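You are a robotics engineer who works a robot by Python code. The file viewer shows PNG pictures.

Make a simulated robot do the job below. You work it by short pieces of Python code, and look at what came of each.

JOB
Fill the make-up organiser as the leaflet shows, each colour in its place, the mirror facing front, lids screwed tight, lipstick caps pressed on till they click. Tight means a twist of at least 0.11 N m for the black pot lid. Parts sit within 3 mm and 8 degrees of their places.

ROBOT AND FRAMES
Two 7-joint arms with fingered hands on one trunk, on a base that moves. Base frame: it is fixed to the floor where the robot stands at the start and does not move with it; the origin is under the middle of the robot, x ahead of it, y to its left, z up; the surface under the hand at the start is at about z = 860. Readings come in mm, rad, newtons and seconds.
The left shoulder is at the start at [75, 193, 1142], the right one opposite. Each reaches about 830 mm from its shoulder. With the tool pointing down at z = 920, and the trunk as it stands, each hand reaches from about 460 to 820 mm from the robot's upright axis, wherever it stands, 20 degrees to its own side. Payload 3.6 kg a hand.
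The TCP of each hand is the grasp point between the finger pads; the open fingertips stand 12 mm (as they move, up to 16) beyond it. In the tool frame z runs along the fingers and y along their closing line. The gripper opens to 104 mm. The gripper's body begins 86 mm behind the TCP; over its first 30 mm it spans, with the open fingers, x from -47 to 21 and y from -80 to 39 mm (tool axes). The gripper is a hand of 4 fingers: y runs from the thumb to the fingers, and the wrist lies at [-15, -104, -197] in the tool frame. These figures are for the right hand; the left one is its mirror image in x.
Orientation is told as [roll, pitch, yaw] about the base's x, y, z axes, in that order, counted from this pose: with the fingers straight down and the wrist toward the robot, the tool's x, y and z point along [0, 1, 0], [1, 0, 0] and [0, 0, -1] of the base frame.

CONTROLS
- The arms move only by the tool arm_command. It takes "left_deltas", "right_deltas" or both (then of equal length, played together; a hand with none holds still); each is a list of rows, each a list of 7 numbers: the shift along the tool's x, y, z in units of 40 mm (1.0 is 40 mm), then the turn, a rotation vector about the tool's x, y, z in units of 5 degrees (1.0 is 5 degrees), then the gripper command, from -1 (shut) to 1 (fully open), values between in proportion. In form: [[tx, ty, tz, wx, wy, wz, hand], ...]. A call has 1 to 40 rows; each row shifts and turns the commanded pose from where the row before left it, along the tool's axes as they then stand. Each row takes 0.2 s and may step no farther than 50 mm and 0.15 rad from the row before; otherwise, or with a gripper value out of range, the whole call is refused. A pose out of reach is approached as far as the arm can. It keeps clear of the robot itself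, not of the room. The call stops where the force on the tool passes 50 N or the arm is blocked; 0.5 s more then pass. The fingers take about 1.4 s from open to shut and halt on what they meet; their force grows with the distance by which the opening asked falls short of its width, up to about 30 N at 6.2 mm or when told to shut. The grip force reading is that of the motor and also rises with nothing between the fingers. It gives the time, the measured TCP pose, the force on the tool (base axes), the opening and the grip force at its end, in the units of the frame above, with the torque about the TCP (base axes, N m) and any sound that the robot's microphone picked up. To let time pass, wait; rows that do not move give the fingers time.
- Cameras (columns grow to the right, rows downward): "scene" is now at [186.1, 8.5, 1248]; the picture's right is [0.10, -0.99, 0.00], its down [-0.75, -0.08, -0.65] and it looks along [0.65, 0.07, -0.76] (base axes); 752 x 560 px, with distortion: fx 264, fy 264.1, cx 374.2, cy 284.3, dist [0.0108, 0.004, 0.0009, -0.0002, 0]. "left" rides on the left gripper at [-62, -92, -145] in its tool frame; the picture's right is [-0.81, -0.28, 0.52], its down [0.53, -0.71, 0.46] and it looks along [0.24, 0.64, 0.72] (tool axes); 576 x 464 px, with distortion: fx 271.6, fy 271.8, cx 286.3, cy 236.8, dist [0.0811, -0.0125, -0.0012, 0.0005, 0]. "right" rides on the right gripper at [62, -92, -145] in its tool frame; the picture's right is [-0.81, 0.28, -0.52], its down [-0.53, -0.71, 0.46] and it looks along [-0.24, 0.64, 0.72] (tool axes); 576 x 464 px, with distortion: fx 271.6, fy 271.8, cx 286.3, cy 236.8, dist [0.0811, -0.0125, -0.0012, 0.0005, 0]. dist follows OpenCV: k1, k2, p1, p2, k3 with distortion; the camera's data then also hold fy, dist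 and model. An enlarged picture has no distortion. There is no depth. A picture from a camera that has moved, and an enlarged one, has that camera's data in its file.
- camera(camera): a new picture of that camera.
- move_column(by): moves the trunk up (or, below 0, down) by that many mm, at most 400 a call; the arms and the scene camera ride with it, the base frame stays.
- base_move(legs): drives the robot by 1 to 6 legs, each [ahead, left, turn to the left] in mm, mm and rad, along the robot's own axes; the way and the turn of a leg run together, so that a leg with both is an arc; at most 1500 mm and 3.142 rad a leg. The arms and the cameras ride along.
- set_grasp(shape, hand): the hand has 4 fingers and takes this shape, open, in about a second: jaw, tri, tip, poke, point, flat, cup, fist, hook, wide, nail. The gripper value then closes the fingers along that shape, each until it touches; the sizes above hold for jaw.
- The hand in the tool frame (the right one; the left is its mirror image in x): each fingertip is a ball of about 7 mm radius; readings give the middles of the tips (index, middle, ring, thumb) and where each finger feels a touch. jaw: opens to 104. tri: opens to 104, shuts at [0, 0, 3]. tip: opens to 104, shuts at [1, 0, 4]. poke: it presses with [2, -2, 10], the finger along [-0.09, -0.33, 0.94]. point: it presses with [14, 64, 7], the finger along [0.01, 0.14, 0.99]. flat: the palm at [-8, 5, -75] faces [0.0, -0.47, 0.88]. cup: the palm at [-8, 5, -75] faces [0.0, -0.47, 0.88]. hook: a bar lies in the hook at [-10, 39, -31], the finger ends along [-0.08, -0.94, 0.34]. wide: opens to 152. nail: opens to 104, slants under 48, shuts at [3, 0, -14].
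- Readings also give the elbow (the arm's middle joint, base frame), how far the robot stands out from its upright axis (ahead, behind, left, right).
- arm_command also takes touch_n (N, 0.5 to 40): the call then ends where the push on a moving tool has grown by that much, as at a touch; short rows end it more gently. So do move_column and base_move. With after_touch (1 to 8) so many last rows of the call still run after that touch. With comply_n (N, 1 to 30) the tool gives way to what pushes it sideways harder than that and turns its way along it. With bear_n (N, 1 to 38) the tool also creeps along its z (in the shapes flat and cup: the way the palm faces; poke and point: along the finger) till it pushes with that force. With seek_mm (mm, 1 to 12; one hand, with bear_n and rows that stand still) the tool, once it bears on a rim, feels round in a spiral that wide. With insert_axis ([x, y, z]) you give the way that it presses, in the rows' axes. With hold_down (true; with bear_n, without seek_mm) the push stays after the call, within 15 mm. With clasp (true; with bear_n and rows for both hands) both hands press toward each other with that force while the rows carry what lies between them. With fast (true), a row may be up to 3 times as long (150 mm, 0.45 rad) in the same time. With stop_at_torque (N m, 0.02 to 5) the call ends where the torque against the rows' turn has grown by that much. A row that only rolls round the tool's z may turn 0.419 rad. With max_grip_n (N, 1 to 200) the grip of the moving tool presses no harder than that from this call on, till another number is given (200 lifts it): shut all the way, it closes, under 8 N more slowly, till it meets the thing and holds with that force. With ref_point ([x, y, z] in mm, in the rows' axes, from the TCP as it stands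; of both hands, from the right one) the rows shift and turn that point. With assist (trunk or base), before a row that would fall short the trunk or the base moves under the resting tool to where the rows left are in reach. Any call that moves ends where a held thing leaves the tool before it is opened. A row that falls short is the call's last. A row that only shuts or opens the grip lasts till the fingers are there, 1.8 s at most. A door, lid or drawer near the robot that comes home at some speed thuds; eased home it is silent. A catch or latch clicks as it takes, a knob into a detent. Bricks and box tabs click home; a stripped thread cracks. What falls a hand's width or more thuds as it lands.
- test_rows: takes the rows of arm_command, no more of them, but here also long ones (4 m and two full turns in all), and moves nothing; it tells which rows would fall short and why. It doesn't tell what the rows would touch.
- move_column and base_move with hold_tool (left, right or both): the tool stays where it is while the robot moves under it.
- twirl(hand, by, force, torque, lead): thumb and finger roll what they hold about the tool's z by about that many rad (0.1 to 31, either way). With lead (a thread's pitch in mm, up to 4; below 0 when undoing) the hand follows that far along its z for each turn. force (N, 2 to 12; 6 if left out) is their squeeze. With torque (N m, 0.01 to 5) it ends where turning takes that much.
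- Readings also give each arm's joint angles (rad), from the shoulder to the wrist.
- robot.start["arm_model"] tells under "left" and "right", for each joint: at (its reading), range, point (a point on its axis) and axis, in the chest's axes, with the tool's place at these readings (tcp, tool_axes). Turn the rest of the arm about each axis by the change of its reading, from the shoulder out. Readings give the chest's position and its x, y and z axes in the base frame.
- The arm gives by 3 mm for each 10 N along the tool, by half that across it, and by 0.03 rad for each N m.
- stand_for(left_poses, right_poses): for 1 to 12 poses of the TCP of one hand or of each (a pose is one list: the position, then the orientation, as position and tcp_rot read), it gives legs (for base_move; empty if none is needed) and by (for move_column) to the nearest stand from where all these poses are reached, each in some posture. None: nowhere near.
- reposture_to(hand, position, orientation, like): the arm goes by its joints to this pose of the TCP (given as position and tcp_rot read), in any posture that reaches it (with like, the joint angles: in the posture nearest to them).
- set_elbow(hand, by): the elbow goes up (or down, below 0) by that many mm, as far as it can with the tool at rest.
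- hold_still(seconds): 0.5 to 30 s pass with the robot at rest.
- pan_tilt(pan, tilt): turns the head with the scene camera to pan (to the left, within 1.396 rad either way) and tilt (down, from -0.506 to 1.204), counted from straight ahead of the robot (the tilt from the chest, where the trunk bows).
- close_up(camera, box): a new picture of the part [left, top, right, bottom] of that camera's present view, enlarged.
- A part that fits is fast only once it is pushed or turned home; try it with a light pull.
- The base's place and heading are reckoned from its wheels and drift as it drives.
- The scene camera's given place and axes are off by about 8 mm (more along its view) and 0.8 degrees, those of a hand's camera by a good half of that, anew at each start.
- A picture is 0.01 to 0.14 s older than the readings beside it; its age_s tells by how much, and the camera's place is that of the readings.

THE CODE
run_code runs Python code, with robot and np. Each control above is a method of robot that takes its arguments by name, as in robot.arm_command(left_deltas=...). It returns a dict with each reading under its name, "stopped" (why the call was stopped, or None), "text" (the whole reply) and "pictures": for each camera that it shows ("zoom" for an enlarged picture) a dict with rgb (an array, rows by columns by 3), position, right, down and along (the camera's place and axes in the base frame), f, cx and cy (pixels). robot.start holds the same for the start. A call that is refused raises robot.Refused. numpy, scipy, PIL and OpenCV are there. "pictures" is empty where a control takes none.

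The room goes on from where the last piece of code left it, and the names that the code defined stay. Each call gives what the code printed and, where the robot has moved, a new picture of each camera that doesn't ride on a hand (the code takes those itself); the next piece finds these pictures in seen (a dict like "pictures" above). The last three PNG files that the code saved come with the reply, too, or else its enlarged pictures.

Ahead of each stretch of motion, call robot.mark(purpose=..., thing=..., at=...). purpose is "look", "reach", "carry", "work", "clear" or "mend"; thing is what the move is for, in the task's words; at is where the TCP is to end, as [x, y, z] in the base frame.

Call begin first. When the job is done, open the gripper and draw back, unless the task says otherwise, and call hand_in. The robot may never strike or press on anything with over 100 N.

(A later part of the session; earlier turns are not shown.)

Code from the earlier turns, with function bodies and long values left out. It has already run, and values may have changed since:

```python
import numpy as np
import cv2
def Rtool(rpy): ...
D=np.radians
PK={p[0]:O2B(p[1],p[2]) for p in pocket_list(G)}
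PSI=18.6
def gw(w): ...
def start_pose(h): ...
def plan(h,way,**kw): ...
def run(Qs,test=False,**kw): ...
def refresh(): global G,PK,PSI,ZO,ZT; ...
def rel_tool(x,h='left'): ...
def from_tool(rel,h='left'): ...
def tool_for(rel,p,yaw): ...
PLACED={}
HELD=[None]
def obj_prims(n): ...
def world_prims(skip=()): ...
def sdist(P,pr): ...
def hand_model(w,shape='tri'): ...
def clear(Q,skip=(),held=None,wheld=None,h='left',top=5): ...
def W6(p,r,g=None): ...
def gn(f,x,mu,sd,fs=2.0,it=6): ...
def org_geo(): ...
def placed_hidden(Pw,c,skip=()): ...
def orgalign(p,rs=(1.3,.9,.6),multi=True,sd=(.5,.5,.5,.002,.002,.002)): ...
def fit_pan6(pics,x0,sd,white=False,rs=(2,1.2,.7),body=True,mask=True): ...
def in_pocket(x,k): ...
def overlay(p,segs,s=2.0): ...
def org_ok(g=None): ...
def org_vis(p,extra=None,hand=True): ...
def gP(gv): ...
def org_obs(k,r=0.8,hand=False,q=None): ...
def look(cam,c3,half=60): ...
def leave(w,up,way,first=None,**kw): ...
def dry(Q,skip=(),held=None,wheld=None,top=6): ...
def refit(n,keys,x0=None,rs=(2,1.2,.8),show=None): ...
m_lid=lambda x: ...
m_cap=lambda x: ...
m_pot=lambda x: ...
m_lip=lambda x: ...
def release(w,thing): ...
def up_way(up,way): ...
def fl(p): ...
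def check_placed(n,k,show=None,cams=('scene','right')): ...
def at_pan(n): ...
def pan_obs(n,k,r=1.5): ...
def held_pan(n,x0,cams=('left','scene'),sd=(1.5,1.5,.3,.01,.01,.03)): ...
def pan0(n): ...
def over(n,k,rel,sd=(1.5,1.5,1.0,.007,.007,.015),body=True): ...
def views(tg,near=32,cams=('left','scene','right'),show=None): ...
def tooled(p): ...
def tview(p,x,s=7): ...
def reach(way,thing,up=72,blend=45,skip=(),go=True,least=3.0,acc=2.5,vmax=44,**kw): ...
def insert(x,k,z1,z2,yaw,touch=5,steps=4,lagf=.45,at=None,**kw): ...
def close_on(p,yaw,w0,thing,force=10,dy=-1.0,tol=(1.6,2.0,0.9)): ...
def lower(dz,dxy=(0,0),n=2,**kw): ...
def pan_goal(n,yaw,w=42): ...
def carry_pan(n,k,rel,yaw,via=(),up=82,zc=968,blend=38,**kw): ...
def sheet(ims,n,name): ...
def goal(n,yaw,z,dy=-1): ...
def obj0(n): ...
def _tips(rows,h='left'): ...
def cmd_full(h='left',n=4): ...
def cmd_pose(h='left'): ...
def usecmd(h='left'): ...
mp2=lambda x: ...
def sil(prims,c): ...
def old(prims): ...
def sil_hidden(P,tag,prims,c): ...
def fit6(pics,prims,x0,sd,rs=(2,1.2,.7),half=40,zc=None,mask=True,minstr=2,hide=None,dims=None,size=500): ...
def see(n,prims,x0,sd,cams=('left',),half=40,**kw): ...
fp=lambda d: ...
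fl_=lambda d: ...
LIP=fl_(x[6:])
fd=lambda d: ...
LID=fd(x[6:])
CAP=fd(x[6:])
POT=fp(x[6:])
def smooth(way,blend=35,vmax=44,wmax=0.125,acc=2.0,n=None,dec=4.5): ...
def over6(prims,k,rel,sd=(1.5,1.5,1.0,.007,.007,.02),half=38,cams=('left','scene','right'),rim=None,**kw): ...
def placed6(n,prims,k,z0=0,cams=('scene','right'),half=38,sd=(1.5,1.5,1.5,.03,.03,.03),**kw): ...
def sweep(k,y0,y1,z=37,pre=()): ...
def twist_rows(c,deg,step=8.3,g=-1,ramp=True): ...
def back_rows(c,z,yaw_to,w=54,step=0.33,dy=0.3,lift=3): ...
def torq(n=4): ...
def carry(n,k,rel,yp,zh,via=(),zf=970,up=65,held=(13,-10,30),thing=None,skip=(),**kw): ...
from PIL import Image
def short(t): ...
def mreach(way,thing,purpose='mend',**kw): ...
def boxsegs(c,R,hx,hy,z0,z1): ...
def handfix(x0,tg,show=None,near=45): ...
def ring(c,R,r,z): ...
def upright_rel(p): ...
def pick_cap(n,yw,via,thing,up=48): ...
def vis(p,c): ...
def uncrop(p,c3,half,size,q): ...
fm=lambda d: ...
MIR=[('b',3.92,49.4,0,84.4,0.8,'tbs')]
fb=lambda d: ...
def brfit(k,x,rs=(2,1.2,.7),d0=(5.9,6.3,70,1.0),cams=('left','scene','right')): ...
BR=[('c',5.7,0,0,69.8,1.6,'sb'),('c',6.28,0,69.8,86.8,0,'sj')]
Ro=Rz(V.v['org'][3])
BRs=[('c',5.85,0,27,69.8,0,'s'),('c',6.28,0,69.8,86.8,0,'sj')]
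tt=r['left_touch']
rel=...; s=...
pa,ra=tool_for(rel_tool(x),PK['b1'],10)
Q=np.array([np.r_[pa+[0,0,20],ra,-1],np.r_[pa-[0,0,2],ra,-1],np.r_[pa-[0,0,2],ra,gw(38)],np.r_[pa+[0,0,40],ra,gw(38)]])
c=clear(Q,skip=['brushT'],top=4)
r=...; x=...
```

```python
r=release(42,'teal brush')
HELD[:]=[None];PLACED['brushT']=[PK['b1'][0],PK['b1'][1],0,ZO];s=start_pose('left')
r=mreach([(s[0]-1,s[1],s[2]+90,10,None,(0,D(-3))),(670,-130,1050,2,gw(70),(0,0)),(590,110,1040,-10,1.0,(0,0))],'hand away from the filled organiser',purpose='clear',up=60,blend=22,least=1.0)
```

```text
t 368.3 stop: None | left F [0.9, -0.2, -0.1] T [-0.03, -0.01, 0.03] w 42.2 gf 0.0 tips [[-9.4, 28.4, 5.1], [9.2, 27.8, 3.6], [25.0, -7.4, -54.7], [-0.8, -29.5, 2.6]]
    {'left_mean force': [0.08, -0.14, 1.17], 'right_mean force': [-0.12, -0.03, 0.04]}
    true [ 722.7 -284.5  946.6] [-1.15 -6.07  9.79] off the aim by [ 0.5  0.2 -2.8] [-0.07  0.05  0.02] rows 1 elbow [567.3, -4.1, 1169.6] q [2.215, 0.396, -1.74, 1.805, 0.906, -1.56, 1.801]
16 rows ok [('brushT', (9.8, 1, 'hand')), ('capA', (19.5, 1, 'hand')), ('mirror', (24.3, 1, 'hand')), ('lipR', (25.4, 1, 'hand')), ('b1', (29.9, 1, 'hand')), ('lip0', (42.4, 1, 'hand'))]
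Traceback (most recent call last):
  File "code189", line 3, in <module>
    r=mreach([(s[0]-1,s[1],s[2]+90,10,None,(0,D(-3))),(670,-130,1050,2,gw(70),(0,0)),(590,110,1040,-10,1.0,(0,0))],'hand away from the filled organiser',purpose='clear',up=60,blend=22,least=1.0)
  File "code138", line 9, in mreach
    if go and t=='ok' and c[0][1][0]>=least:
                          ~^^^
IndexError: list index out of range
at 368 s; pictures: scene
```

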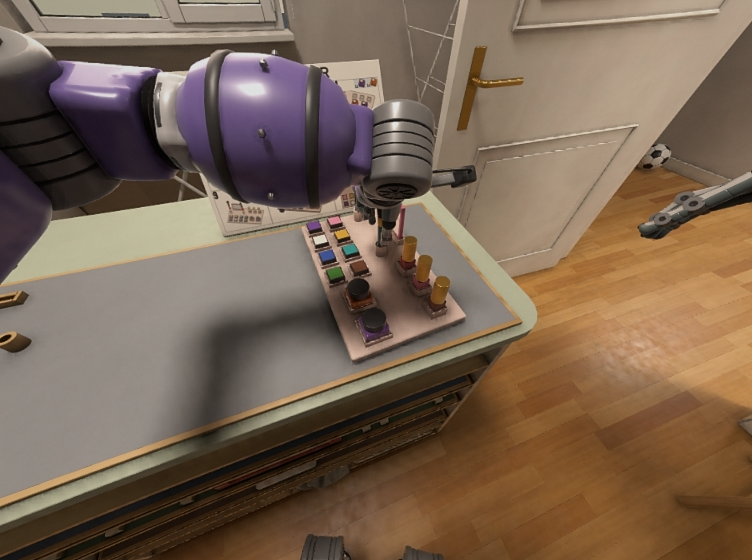

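```python
usecmd();Q=plan('left',up_way(60,[(s[0]-1,s[1],s[2]+90,10,None,(0,D(-3))),(670,-130,1050,2,gw(70),(0,0)),(590,110,1040,-10,1.0,(0,0))]),blend=22,acc=2,vmax=44)
t=run({'left':Q},test=True);c=clear(Q,top=3);print(t,c)
if t=='ok' and c[0][1][0]>3:
    robot.mark(purpose='clear',thing='hand away from the filled organiser',at=fl(Q[-1,:3]));r=run({'left':Q})
zs=robot.close_up(camera='scene',box=[275,160,495,370])['pictures']['zoom']['rgb']
Image.fromarray(zs).resize((1504,1120),Image.LANCZOS).save('b.png')
```

```text
ok [('brushT', (9.8, 1, 'hand')), ('capA', (19.5, 1, 'hand')), ('mirror', (24.3, 1, 'hand'))]
t 372.0 stop: None | left F [-0.4, 0.1, 0.3] T [0.01, -0.01, 0.01] w 98.7 gf 0.0 tips [[-8.0, 57.6, 2.6], [8.4, 57.3, 3.7], [25.0, -7.4, -54.7], [0.0, -60.5, 0.4]]
    true [ 589.1  109.3 1040.4] [  0.2   -0.02 -10.09] off the aim by [-0.9 -0.7  0.4] [ 0.2  -0.02 -0.09] rows 16 elbow [255.1, 268.2, 1124.5] q [2.429, 1.848, -1.471, 2.246, 1.51, -1.36, 0.403]
at 372 s; pictures: scene, b.png
```

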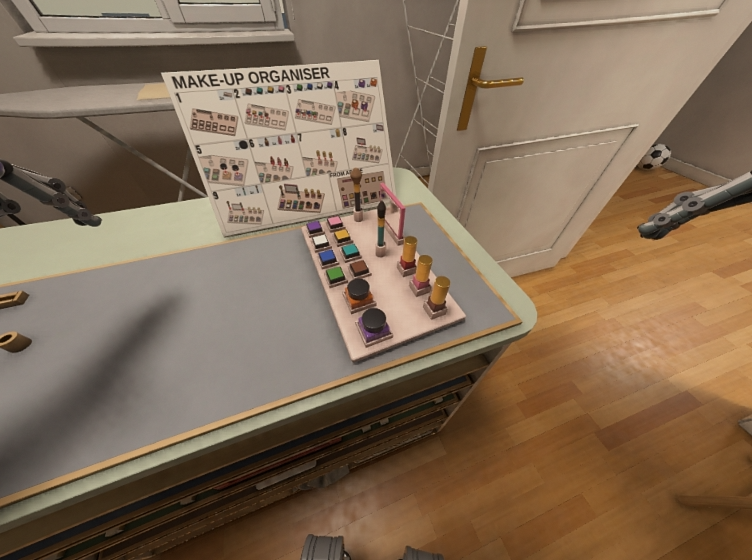

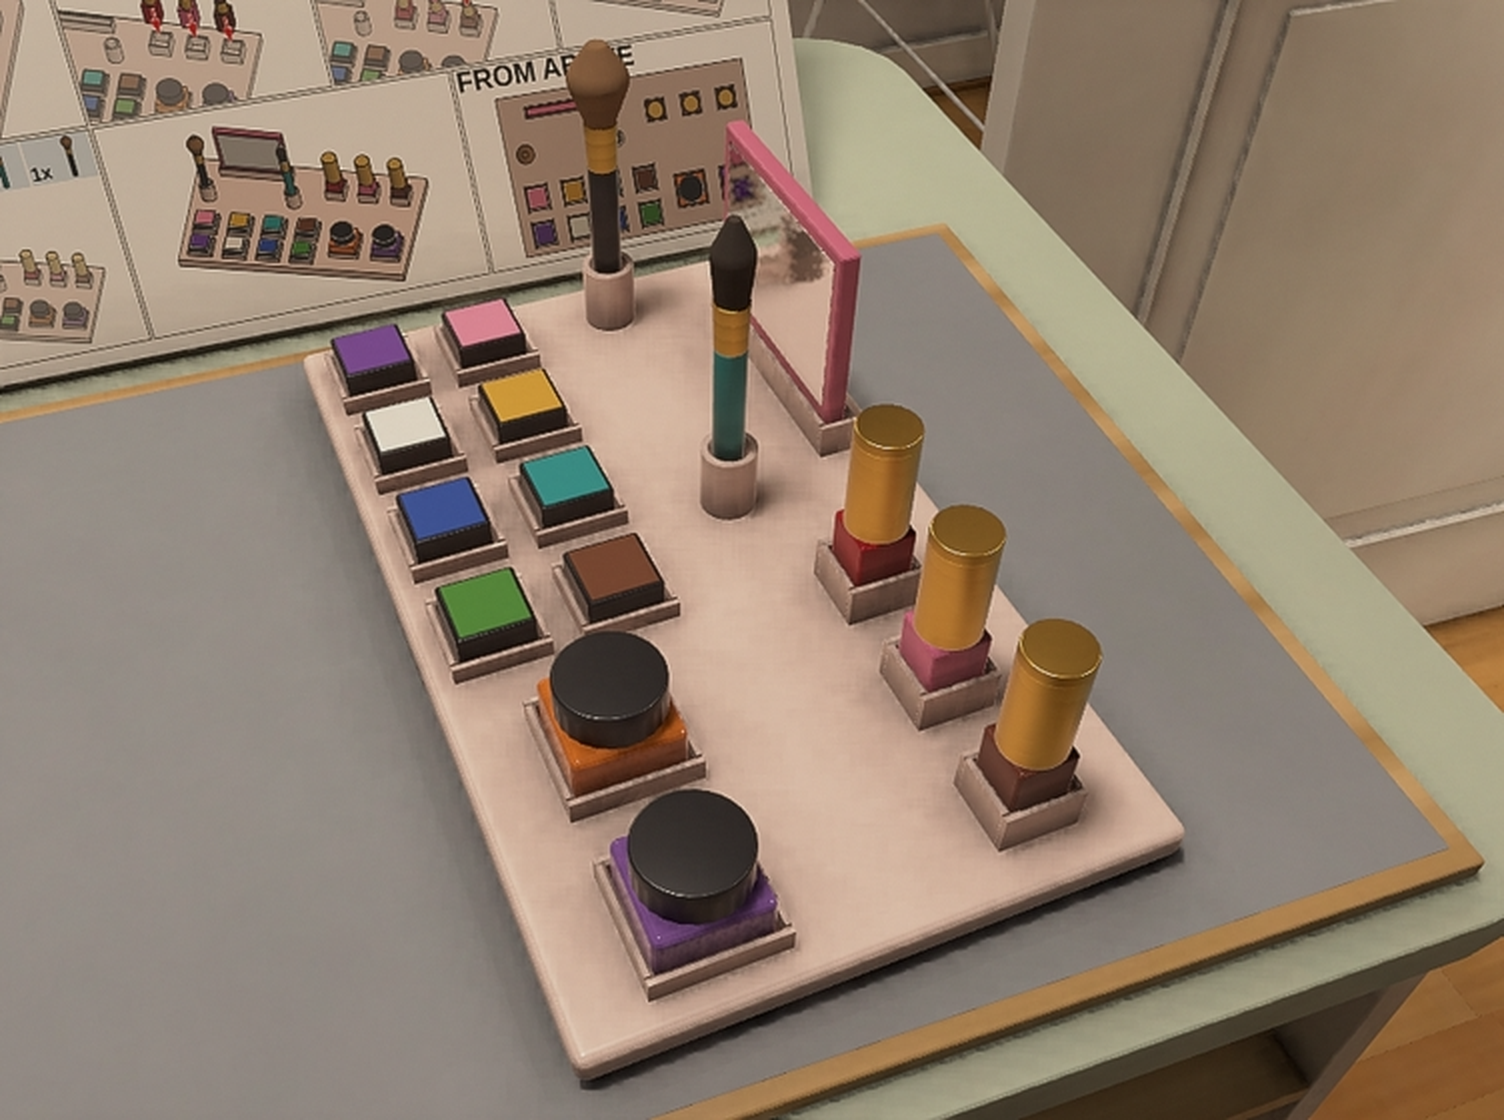

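```python
import io,contextlib
def quiet(f,*a,**k):
    b=io.StringIO()
    with contextlib.redirect_stdout(b): o=f(*a,**k)
    return o,b.getvalue().strip().split('\n')[-1]
ims=[]
for n,pr,k,z0,h,sd in(('potO',POT[:1],'pot0',0,38,(1.5,1.5,1,.02,.02,.06)),('potP',POT[:1],'pot1',0,38,(1.5,1.5,1,.02,.02,.06)),('lidA',LID,'pot0',22.2,38,None),('lidB',LID,'pot1',22.2,38,None),
    ('capA',CAP,'lip0',32,45,None),('capB',CAP,'lip1',32,45,None),('capC',CAP,'lip2',32,45,None),('lipR',LIP[:1],'lip0',0,45,None),('lipP',LIP[:1],'lip1',0,45,None),('lipB',LIP[:1],'lip2',0,45,None),
    ('brushK',BRs,'b0',0,62,(1,1,2,.04,.04,.001)),('brushT',BRs,'b1',0,62,(1,1,2,.04,.04,.001))):
    o,l=quiet(placed6,n,pr,k,z0=z0,half=h,rs=(3,2,1.2,.7),**({'sd':sd} if sd else {}));print(n,l)
    if n.startswith('brush'): ims+=o[1]
HELD[:]=['mirror'];o,l=quiet(over6,MIR,'mir',rel_tool(np.r_[PK['mir'],0,0,D(PSI-90)]),sd=(1,1,1.5,.02,.04,.02),half=70,rs=(4,3,2,1.2,.7),cams=('scene','right'));HELD[:]=[None];print('mirror',l);ims+=o[1]
pk=[k for k in PK if k.startswith('pan')]
for n in('pink','yellow','teal','brown','purple','white','blue','green'):
    k=min(pk,key=lambda k:np.linalg.norm(PK[k][:2]-np.array(PLACED[n][:2])));o,l=quiet(check_placed,n,k);print(n,k,l)
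sheet(ims,3,'a.png')
```

```text
potO against pot0 : X,Y,Z [0.32 0.24 0.26] tilt [0.13 0.29] yaw -0.68
potP against pot1 : X,Y,Z [0.18 0.16 0.09] tilt [-0.25  0.06] yaw -1.05
lidA against pot0 : X,Y,Z [ 0.04  0.   22.31] tilt [ 0.92 -1.18] yaw -0.46
lidB against pot1 : X,Y,Z [ 0.08  0.13 22.44] tilt [ 0.25 -0.7 ] yaw -0.33
capA against lip0 : X,Y,Z [ 0.19  0.53 32.1 ] tilt [-0.06  0.47] yaw -0.08
capB against lip1 : X,Y,Z [ 0.52 -0.22 32.2 ] tilt [-0.17  0.15] yaw -0.01
capC against lip2 : X,Y,Z [ 0.11 -0.17 32.07] tilt [-0.02  0.18] yaw 0.03
lipR against lip0 : X,Y,Z [-0.24  0.44  0.04] tilt [ 0.13 -0.43] yaw -0.3
lipP against lip1 : X,Y,Z [ 0.47 -0.1   0.15] tilt [-0.41 -0.1 ] yaw -0.11
lipB against lip2 : X,Y,Z [0.34 0.09 0.08] tilt [-0.73  0.55] yaw 0.22
brushK against b0 : X,Y,Z [-0.55  0.04  0.4 ] tilt [ 0.09 -0.26] yaw -0.0
brushT against b1 : X,Y,Z [-0.27  0.04  0.42] tilt [-0.06  0.1 ] yaw -0.0
mirror against mir : X,Y,Z [-0.81  0.02  0.36] tilt [ 0.1  -0.14] yaw 0.02
pink pan00 pink [52, 49] 0.077 against pan00 : X,Y,Z [-0.69 -0.44 -0.01] tilt [ 0.44 -1.09] yaw 0.1
yellow pan01 yellow [52, 33] 0.026 against pan01 : X,Y,Z [ 0.24 -0.32  0.17] tilt [ 0.15 -0.17] yaw -0.05
teal pan02 teal [52, 52] 0.032 against pan02 : X,Y,Z [0.39 0.08 0.17] tilt [ 0.19 -0.2 ] yaw 0.15
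brown pan03 brown [52, 52] 0.018 against pan03 : X,Y,Z [ 0.13 -0.46 -0.05] tilt [ 0.3  -0.52] yaw 0.21
purple pan10 purple [52, 38] 0.032 against pan10 : X,Y,Z [-0.44 -0.31  0.09] tilt [ 0.17 -0.23] yaw 0.07
white pan11 white [52, 34] 0.035 against pan11 : X,Y,Z [-0.26 -0.04  0.08] tilt [-0.11 -0.27] yaw -0.69
blue pan12 blue [52, 52] 0.018 against pan12 : X,Y,Z [-0.31 -0.03  0.03] tilt [ 0.03 -0.15] yaw -0.19
green pan13 green [52, 52] 0.021 against pan13 : X,Y,Z [-0.23  0.18  0.17] tilt [ 0.22 -0.24] yaw -0.19
at 372 s; pictures: a.png
```

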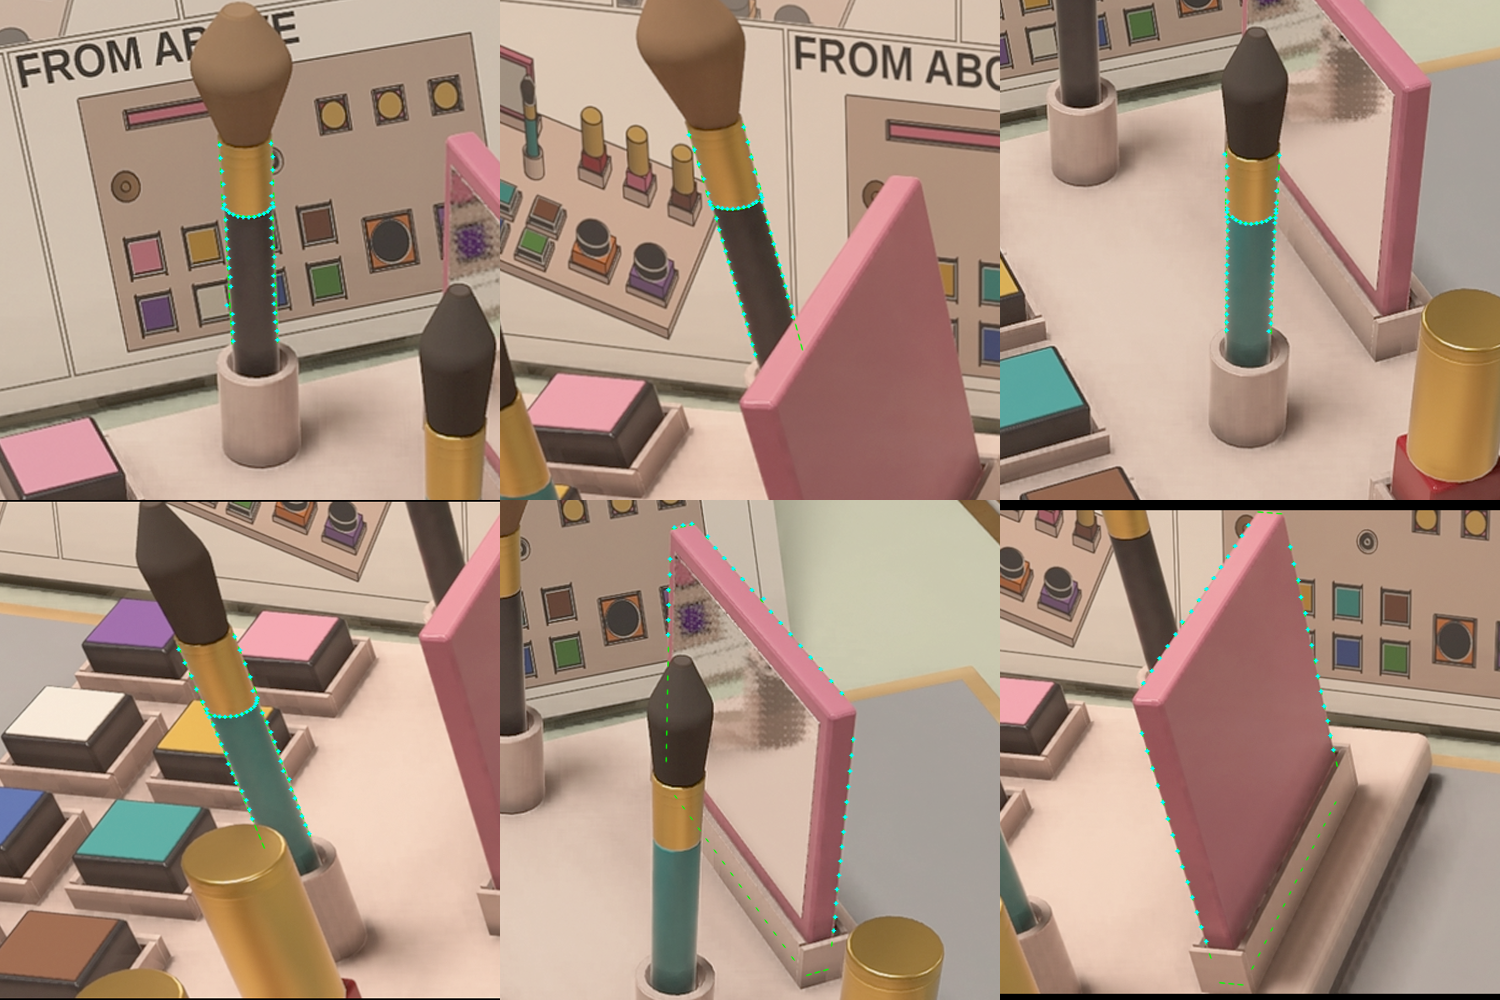

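Request:
hand_in()

```text
Handed in.
```

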